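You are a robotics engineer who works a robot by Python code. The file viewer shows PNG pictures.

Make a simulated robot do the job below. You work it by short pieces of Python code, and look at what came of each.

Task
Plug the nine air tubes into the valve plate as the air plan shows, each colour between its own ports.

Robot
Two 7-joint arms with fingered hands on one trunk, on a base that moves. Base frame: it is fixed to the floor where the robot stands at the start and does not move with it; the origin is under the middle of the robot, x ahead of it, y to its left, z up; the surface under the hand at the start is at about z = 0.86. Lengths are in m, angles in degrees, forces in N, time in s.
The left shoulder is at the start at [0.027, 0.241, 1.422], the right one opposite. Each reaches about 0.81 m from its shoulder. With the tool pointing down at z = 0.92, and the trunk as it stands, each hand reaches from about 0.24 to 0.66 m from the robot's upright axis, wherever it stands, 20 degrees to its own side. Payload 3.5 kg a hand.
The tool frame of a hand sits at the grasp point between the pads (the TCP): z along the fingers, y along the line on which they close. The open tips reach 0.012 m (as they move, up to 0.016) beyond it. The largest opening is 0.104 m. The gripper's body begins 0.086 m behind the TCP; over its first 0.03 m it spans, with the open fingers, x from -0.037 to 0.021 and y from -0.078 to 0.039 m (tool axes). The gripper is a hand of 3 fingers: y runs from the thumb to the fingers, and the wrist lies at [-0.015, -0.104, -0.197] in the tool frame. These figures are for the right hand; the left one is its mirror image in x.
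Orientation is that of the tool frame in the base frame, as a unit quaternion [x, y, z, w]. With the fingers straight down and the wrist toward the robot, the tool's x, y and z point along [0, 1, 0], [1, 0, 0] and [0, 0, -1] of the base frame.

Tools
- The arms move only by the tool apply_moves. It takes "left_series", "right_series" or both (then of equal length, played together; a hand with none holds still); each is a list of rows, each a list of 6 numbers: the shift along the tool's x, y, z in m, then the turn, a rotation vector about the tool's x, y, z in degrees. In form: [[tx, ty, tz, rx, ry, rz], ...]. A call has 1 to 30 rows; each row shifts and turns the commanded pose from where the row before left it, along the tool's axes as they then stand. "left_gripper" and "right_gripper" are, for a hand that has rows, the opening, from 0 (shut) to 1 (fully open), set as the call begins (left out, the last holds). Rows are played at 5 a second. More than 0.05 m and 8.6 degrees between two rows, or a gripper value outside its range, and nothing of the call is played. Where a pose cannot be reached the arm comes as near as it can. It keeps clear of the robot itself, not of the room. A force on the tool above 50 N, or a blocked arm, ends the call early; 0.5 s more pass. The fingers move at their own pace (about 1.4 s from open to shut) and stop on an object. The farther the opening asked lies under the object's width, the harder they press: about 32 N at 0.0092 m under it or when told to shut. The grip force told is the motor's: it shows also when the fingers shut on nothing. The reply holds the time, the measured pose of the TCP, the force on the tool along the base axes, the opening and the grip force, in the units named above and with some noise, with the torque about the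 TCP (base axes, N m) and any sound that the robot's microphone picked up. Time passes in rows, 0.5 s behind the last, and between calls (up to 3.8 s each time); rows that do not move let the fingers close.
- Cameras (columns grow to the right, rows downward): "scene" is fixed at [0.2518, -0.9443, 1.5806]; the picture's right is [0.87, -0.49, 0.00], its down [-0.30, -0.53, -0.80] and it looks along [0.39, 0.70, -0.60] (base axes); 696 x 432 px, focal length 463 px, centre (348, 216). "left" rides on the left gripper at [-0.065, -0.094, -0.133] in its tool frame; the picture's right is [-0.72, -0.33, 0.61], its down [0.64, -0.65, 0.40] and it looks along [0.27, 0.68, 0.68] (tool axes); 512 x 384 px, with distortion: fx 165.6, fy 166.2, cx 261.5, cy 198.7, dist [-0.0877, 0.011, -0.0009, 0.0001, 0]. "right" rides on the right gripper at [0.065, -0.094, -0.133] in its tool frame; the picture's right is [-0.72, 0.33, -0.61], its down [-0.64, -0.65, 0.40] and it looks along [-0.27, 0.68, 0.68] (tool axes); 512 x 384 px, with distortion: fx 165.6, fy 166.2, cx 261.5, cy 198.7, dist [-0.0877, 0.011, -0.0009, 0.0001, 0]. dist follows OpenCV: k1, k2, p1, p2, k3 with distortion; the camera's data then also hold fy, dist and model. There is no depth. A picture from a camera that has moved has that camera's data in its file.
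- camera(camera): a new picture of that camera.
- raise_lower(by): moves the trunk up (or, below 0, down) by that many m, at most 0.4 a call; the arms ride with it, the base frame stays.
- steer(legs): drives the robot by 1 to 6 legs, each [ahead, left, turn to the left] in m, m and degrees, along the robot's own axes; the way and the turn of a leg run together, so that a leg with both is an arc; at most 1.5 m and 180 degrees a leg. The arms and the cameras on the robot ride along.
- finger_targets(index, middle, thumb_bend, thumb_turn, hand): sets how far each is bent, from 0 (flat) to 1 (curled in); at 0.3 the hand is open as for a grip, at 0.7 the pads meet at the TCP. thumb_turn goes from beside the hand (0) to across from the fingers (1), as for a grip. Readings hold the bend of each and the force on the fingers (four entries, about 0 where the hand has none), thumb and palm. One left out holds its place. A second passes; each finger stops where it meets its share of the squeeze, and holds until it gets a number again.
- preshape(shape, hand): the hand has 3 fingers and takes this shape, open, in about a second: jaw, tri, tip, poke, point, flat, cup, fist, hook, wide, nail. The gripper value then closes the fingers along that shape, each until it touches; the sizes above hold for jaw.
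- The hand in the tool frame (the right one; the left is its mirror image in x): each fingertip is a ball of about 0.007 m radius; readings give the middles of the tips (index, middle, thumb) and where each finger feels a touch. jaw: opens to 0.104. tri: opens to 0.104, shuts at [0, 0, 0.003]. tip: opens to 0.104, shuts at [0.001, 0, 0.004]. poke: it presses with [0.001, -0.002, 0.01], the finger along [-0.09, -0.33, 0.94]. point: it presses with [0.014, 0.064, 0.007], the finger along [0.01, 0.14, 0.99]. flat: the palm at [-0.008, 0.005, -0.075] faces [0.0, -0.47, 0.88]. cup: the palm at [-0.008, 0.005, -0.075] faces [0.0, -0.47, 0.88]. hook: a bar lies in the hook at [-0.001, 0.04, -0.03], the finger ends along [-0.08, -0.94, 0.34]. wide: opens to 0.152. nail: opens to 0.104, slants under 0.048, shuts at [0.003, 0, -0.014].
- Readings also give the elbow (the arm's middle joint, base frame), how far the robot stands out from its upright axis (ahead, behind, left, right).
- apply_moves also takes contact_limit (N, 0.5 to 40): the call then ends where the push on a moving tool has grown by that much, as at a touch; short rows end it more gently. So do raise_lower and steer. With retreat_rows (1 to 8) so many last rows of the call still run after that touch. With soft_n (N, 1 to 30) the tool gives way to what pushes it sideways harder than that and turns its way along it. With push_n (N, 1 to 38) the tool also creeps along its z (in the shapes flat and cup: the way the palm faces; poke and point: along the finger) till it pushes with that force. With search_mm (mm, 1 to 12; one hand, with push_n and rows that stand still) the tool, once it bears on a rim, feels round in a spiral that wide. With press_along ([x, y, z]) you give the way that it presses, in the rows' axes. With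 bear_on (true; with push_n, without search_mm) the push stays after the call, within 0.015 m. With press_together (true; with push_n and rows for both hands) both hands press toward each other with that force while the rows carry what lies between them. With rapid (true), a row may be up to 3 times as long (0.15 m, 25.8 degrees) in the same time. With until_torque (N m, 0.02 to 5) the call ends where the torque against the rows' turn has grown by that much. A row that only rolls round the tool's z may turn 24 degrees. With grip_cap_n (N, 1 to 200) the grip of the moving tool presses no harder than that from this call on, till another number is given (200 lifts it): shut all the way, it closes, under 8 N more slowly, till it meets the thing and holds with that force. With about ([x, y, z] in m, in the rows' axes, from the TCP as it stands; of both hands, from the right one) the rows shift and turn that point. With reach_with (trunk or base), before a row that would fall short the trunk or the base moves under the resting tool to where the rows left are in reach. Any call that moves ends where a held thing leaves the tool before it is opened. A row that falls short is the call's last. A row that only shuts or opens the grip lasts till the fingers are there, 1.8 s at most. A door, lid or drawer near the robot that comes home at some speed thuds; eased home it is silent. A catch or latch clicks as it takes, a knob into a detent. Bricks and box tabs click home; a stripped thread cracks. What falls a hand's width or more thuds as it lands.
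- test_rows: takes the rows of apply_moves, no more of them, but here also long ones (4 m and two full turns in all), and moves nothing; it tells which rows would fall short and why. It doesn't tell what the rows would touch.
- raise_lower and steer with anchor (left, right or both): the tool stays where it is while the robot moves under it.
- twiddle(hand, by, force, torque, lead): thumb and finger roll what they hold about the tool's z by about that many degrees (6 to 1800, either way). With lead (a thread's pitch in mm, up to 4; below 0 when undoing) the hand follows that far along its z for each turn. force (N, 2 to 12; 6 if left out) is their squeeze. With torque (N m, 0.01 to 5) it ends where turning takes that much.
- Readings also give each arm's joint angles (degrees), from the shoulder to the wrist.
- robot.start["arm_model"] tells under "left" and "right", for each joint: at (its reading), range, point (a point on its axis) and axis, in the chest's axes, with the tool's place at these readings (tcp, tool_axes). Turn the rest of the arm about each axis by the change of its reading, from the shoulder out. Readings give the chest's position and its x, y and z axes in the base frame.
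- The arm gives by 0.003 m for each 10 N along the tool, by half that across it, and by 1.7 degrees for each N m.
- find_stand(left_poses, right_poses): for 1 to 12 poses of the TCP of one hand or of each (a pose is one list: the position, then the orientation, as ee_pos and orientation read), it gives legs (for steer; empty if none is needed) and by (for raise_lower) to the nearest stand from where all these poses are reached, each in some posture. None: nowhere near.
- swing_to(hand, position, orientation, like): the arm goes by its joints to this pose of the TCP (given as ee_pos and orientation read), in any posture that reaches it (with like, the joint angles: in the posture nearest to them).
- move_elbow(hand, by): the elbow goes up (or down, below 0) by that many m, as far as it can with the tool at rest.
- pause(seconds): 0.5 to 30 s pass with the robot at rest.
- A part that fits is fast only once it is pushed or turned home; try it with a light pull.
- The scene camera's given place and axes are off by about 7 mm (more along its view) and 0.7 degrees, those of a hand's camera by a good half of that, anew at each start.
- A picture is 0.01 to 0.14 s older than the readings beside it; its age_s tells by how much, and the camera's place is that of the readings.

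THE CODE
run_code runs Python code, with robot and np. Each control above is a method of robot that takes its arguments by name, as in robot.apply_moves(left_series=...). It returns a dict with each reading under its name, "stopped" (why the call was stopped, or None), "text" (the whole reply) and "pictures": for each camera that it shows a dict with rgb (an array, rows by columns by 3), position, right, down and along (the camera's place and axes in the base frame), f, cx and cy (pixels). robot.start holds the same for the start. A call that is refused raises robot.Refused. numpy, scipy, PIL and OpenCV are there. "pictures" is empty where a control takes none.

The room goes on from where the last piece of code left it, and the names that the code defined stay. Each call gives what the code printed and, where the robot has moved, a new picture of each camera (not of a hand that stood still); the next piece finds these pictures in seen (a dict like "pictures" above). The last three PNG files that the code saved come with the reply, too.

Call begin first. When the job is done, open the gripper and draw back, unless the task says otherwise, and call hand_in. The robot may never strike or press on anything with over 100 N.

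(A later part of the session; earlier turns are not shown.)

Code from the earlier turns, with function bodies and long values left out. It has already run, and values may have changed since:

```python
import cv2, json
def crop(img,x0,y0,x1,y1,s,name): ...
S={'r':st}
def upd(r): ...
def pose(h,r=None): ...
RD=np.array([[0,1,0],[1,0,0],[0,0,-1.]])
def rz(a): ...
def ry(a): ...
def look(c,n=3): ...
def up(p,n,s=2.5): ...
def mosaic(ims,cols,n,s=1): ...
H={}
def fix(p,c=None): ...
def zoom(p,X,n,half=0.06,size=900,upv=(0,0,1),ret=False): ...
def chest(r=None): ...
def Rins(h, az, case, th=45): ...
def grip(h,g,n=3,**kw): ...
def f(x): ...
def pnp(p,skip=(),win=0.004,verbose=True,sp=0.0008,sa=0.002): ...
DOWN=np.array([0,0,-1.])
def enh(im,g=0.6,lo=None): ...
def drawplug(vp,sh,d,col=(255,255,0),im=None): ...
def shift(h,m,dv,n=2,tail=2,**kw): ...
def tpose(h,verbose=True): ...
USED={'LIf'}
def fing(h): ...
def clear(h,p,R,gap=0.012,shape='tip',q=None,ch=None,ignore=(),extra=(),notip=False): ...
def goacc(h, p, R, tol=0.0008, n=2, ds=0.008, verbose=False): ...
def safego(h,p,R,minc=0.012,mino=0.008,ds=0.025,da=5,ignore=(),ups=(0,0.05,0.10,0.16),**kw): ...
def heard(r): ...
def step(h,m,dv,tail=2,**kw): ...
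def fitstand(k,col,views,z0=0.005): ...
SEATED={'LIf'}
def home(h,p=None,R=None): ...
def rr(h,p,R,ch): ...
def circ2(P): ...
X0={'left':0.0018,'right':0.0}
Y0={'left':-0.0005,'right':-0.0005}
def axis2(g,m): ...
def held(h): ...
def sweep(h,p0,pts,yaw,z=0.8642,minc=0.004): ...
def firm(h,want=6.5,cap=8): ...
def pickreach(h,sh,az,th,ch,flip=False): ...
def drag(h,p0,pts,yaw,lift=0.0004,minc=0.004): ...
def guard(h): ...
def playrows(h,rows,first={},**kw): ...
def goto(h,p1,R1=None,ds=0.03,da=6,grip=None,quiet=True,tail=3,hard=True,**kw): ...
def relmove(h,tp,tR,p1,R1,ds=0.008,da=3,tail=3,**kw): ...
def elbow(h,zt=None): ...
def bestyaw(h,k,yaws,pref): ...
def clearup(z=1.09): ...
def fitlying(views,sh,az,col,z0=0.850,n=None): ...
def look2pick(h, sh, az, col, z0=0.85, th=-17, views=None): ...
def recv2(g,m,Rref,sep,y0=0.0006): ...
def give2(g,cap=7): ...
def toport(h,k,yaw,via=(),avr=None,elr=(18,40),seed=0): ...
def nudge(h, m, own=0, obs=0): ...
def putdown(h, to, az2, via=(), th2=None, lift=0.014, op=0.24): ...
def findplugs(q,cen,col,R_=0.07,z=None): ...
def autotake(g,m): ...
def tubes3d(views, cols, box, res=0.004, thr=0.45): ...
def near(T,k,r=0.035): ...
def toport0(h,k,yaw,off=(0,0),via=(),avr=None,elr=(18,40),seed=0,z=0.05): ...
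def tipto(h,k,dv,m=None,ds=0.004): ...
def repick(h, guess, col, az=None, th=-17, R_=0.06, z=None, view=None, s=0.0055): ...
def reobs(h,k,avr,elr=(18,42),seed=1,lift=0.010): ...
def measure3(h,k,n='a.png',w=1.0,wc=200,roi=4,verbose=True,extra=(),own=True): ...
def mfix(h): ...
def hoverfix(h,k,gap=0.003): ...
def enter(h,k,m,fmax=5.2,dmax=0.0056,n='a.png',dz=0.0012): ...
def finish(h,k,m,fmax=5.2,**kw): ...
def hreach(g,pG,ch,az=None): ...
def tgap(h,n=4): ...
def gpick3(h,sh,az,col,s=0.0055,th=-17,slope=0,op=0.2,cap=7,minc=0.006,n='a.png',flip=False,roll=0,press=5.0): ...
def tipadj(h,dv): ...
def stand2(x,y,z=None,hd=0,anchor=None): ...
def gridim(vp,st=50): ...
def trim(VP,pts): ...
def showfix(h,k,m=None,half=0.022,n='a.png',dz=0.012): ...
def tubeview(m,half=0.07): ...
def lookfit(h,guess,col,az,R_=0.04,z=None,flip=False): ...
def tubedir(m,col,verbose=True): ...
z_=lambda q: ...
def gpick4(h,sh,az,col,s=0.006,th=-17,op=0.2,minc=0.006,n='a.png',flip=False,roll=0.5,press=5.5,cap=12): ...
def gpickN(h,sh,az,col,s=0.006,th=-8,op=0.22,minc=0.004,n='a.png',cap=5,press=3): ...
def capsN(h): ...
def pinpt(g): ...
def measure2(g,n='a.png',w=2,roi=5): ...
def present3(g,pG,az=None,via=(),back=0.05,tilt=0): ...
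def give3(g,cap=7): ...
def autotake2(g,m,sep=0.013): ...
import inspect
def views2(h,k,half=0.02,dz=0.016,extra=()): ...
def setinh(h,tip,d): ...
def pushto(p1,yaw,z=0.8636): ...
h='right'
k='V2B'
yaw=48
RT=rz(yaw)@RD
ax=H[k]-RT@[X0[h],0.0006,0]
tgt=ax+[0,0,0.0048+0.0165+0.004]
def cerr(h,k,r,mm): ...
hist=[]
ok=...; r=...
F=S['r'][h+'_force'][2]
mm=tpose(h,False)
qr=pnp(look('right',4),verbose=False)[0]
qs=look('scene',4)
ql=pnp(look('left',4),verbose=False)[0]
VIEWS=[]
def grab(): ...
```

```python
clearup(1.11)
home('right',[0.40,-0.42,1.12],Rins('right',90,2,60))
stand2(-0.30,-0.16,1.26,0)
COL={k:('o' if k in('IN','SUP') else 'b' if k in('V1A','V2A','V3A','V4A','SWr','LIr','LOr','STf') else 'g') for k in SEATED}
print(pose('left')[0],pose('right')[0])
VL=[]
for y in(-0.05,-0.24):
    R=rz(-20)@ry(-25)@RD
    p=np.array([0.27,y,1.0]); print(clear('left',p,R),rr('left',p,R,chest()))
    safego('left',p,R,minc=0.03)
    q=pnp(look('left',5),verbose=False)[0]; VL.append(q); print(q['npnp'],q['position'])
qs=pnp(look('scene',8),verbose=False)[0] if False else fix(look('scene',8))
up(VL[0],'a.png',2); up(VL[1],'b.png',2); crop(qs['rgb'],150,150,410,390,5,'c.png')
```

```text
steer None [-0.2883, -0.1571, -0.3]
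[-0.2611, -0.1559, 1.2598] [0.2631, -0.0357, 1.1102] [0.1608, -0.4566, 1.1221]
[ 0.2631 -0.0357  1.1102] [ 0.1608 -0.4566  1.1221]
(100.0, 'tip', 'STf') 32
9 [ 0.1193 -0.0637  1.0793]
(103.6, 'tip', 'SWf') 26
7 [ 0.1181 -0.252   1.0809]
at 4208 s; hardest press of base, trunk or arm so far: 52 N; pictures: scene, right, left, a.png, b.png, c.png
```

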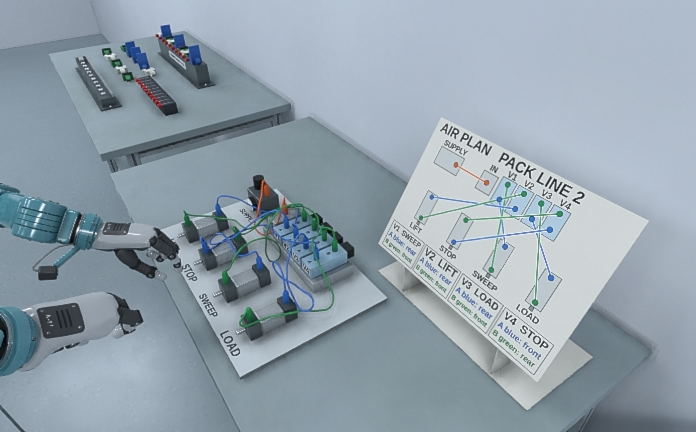

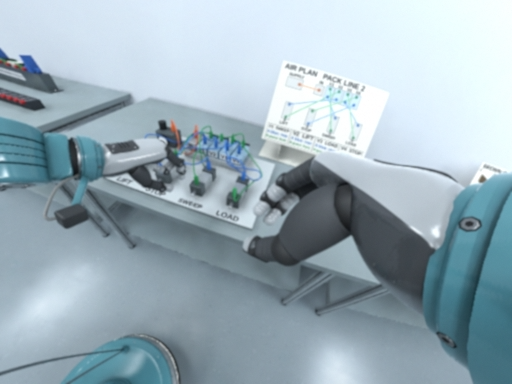

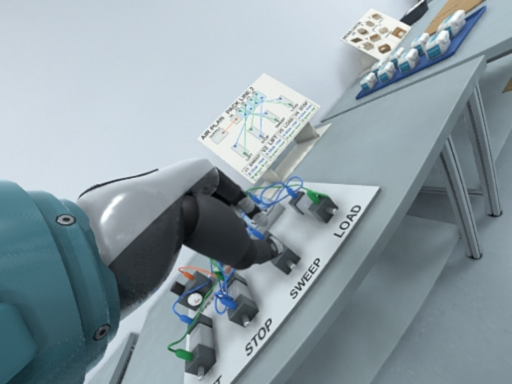

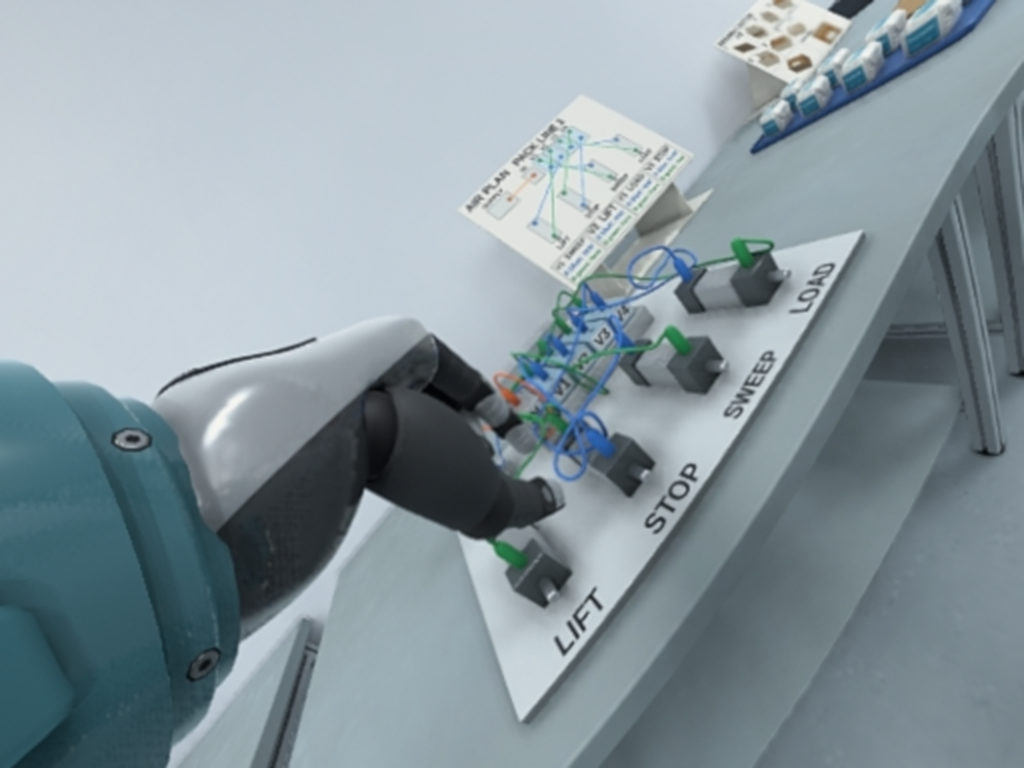

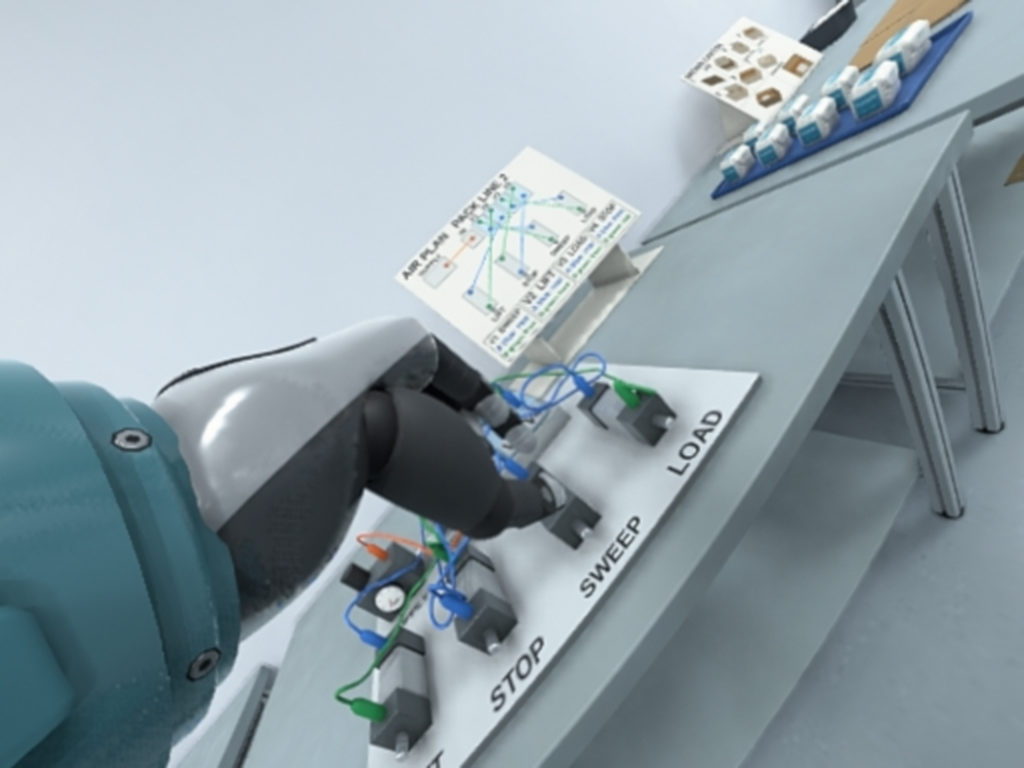

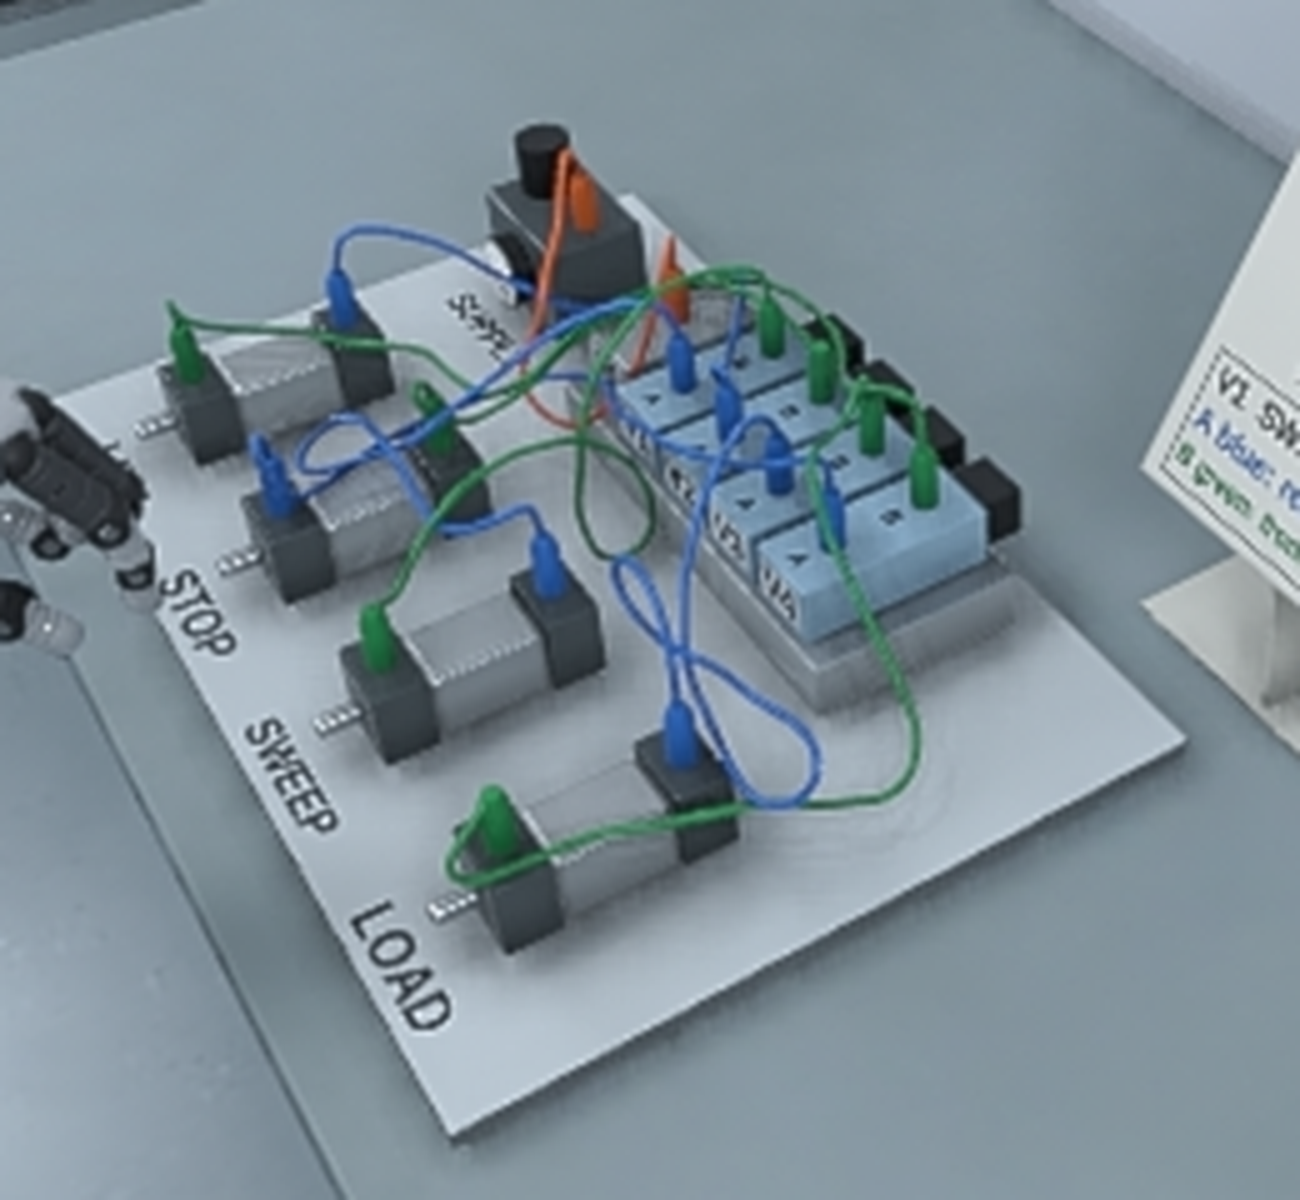

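```python
order=['SUP','IN','V1A','V1B','V2A','V2B','V3A','V3B','V4A','V4B','LIr','LIf','STr','STf','SWr','SWf','LOr','LOf']
def tile(q,k):
    vp=zoom(q,H[k]+[0,0,0.013],None,0.024,290); im=drawplug(dict(vp,rgb=enh(vp['rgb'],0.8).copy()),H[k]+[0,0,0.0002],DOWN)
    cv2.putText(im,k,(4,22),cv2.FONT_HERSHEY_SIMPLEX,0.7,(255,255,255),2); return im
mosaic([tile(qs,k) for k in order],6,'a.png')
pickv={k:VL[0] for k in order}
for k_ in('SUP','LIr','LIf','STf','LOf','LOr'): pickv[k_]=VL[1]
for k_ in('IN','V1A','V1B','V2A','V2B','V3A','V3B','V4A','V4B'): pickv[k_]=VIEWS[0]
mosaic([tile(pickv[k],k) for k in order],6,'b.png')
```

```text
at 4208 s; hardest press of base, trunk or arm so far: 52 N; pictures: a.png, b.png
```

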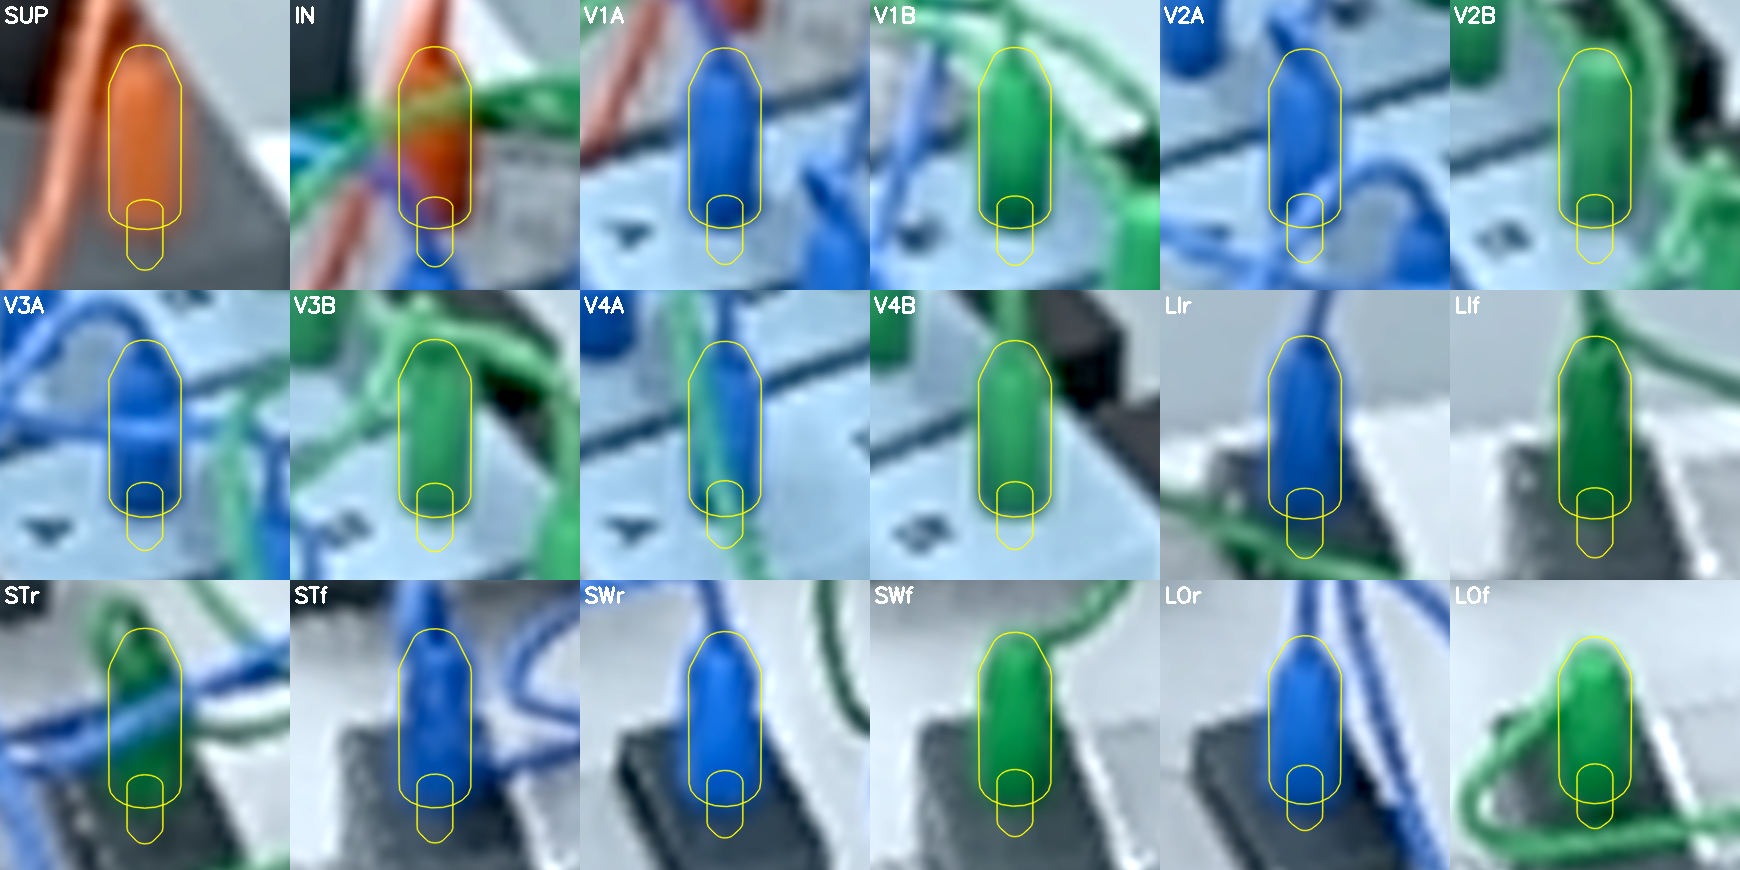

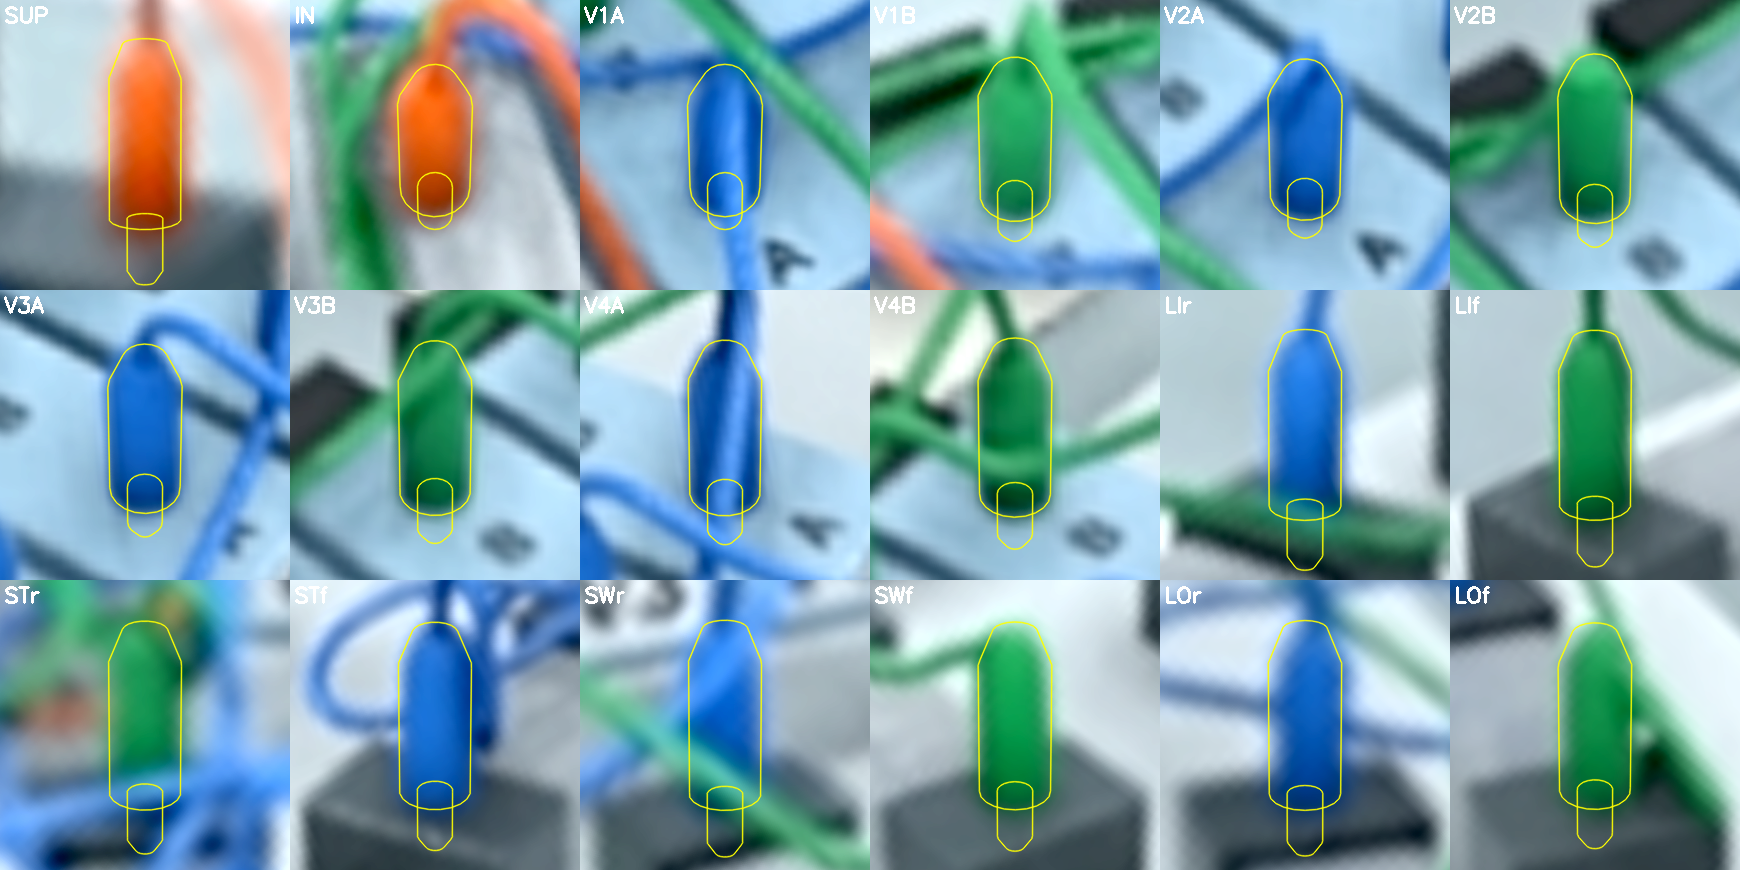

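```python
safego('left',[0.16,0.08,1.13],Rins('left',-90,2,60))
for h_ in('left','right'):
    upd(robot.preshape(shape='jaw',hand=h_)); grip(h_,1.0,6,grip_cap_n=200)
r=upd(robot.pause(seconds=3)); print(r['left_ee_pos'],r['right_ee_pos'],r['left_force'],r['right_force'],heard(r))
qs=fix(look('scene',6)); up(qs,'a.png',2.2)
```

```text
[0.1604, 0.0824, 1.1331] [0.1608, -0.4565, 1.1218] [0.6, -0.1, 0.0] [0.4, -0.8, 0.0] []
at 4224 s; hardest press of base, trunk or arm so far: 52 N; pictures: scene, right, left, a.png
```

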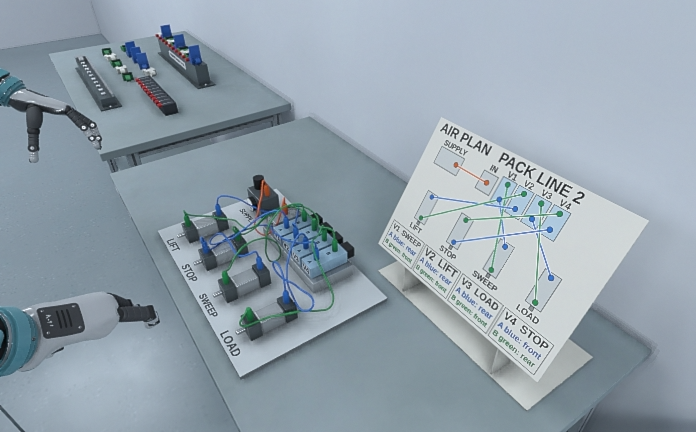

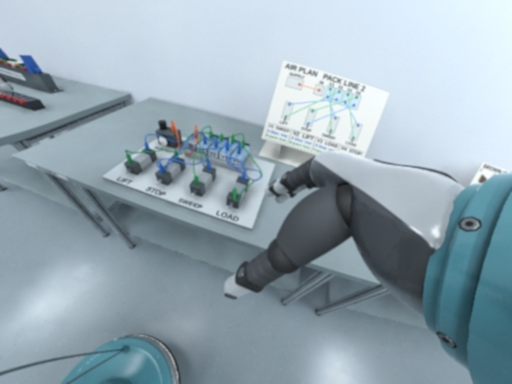

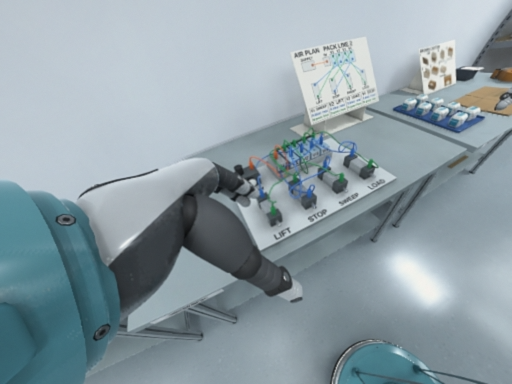

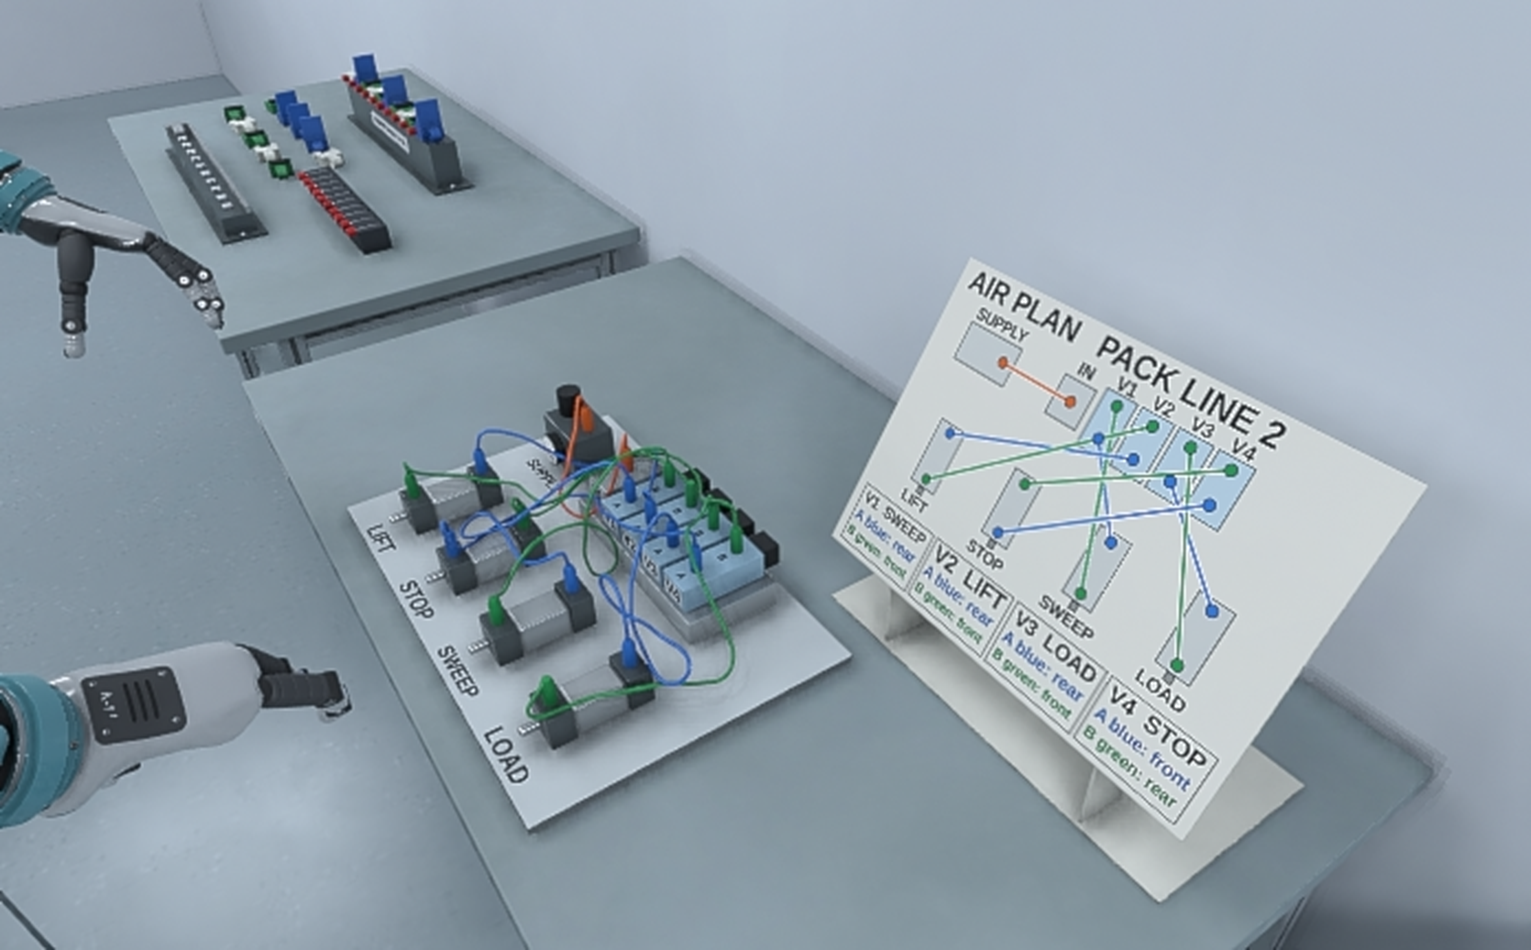

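Request:
hand_in()

```text
Handed in.
```

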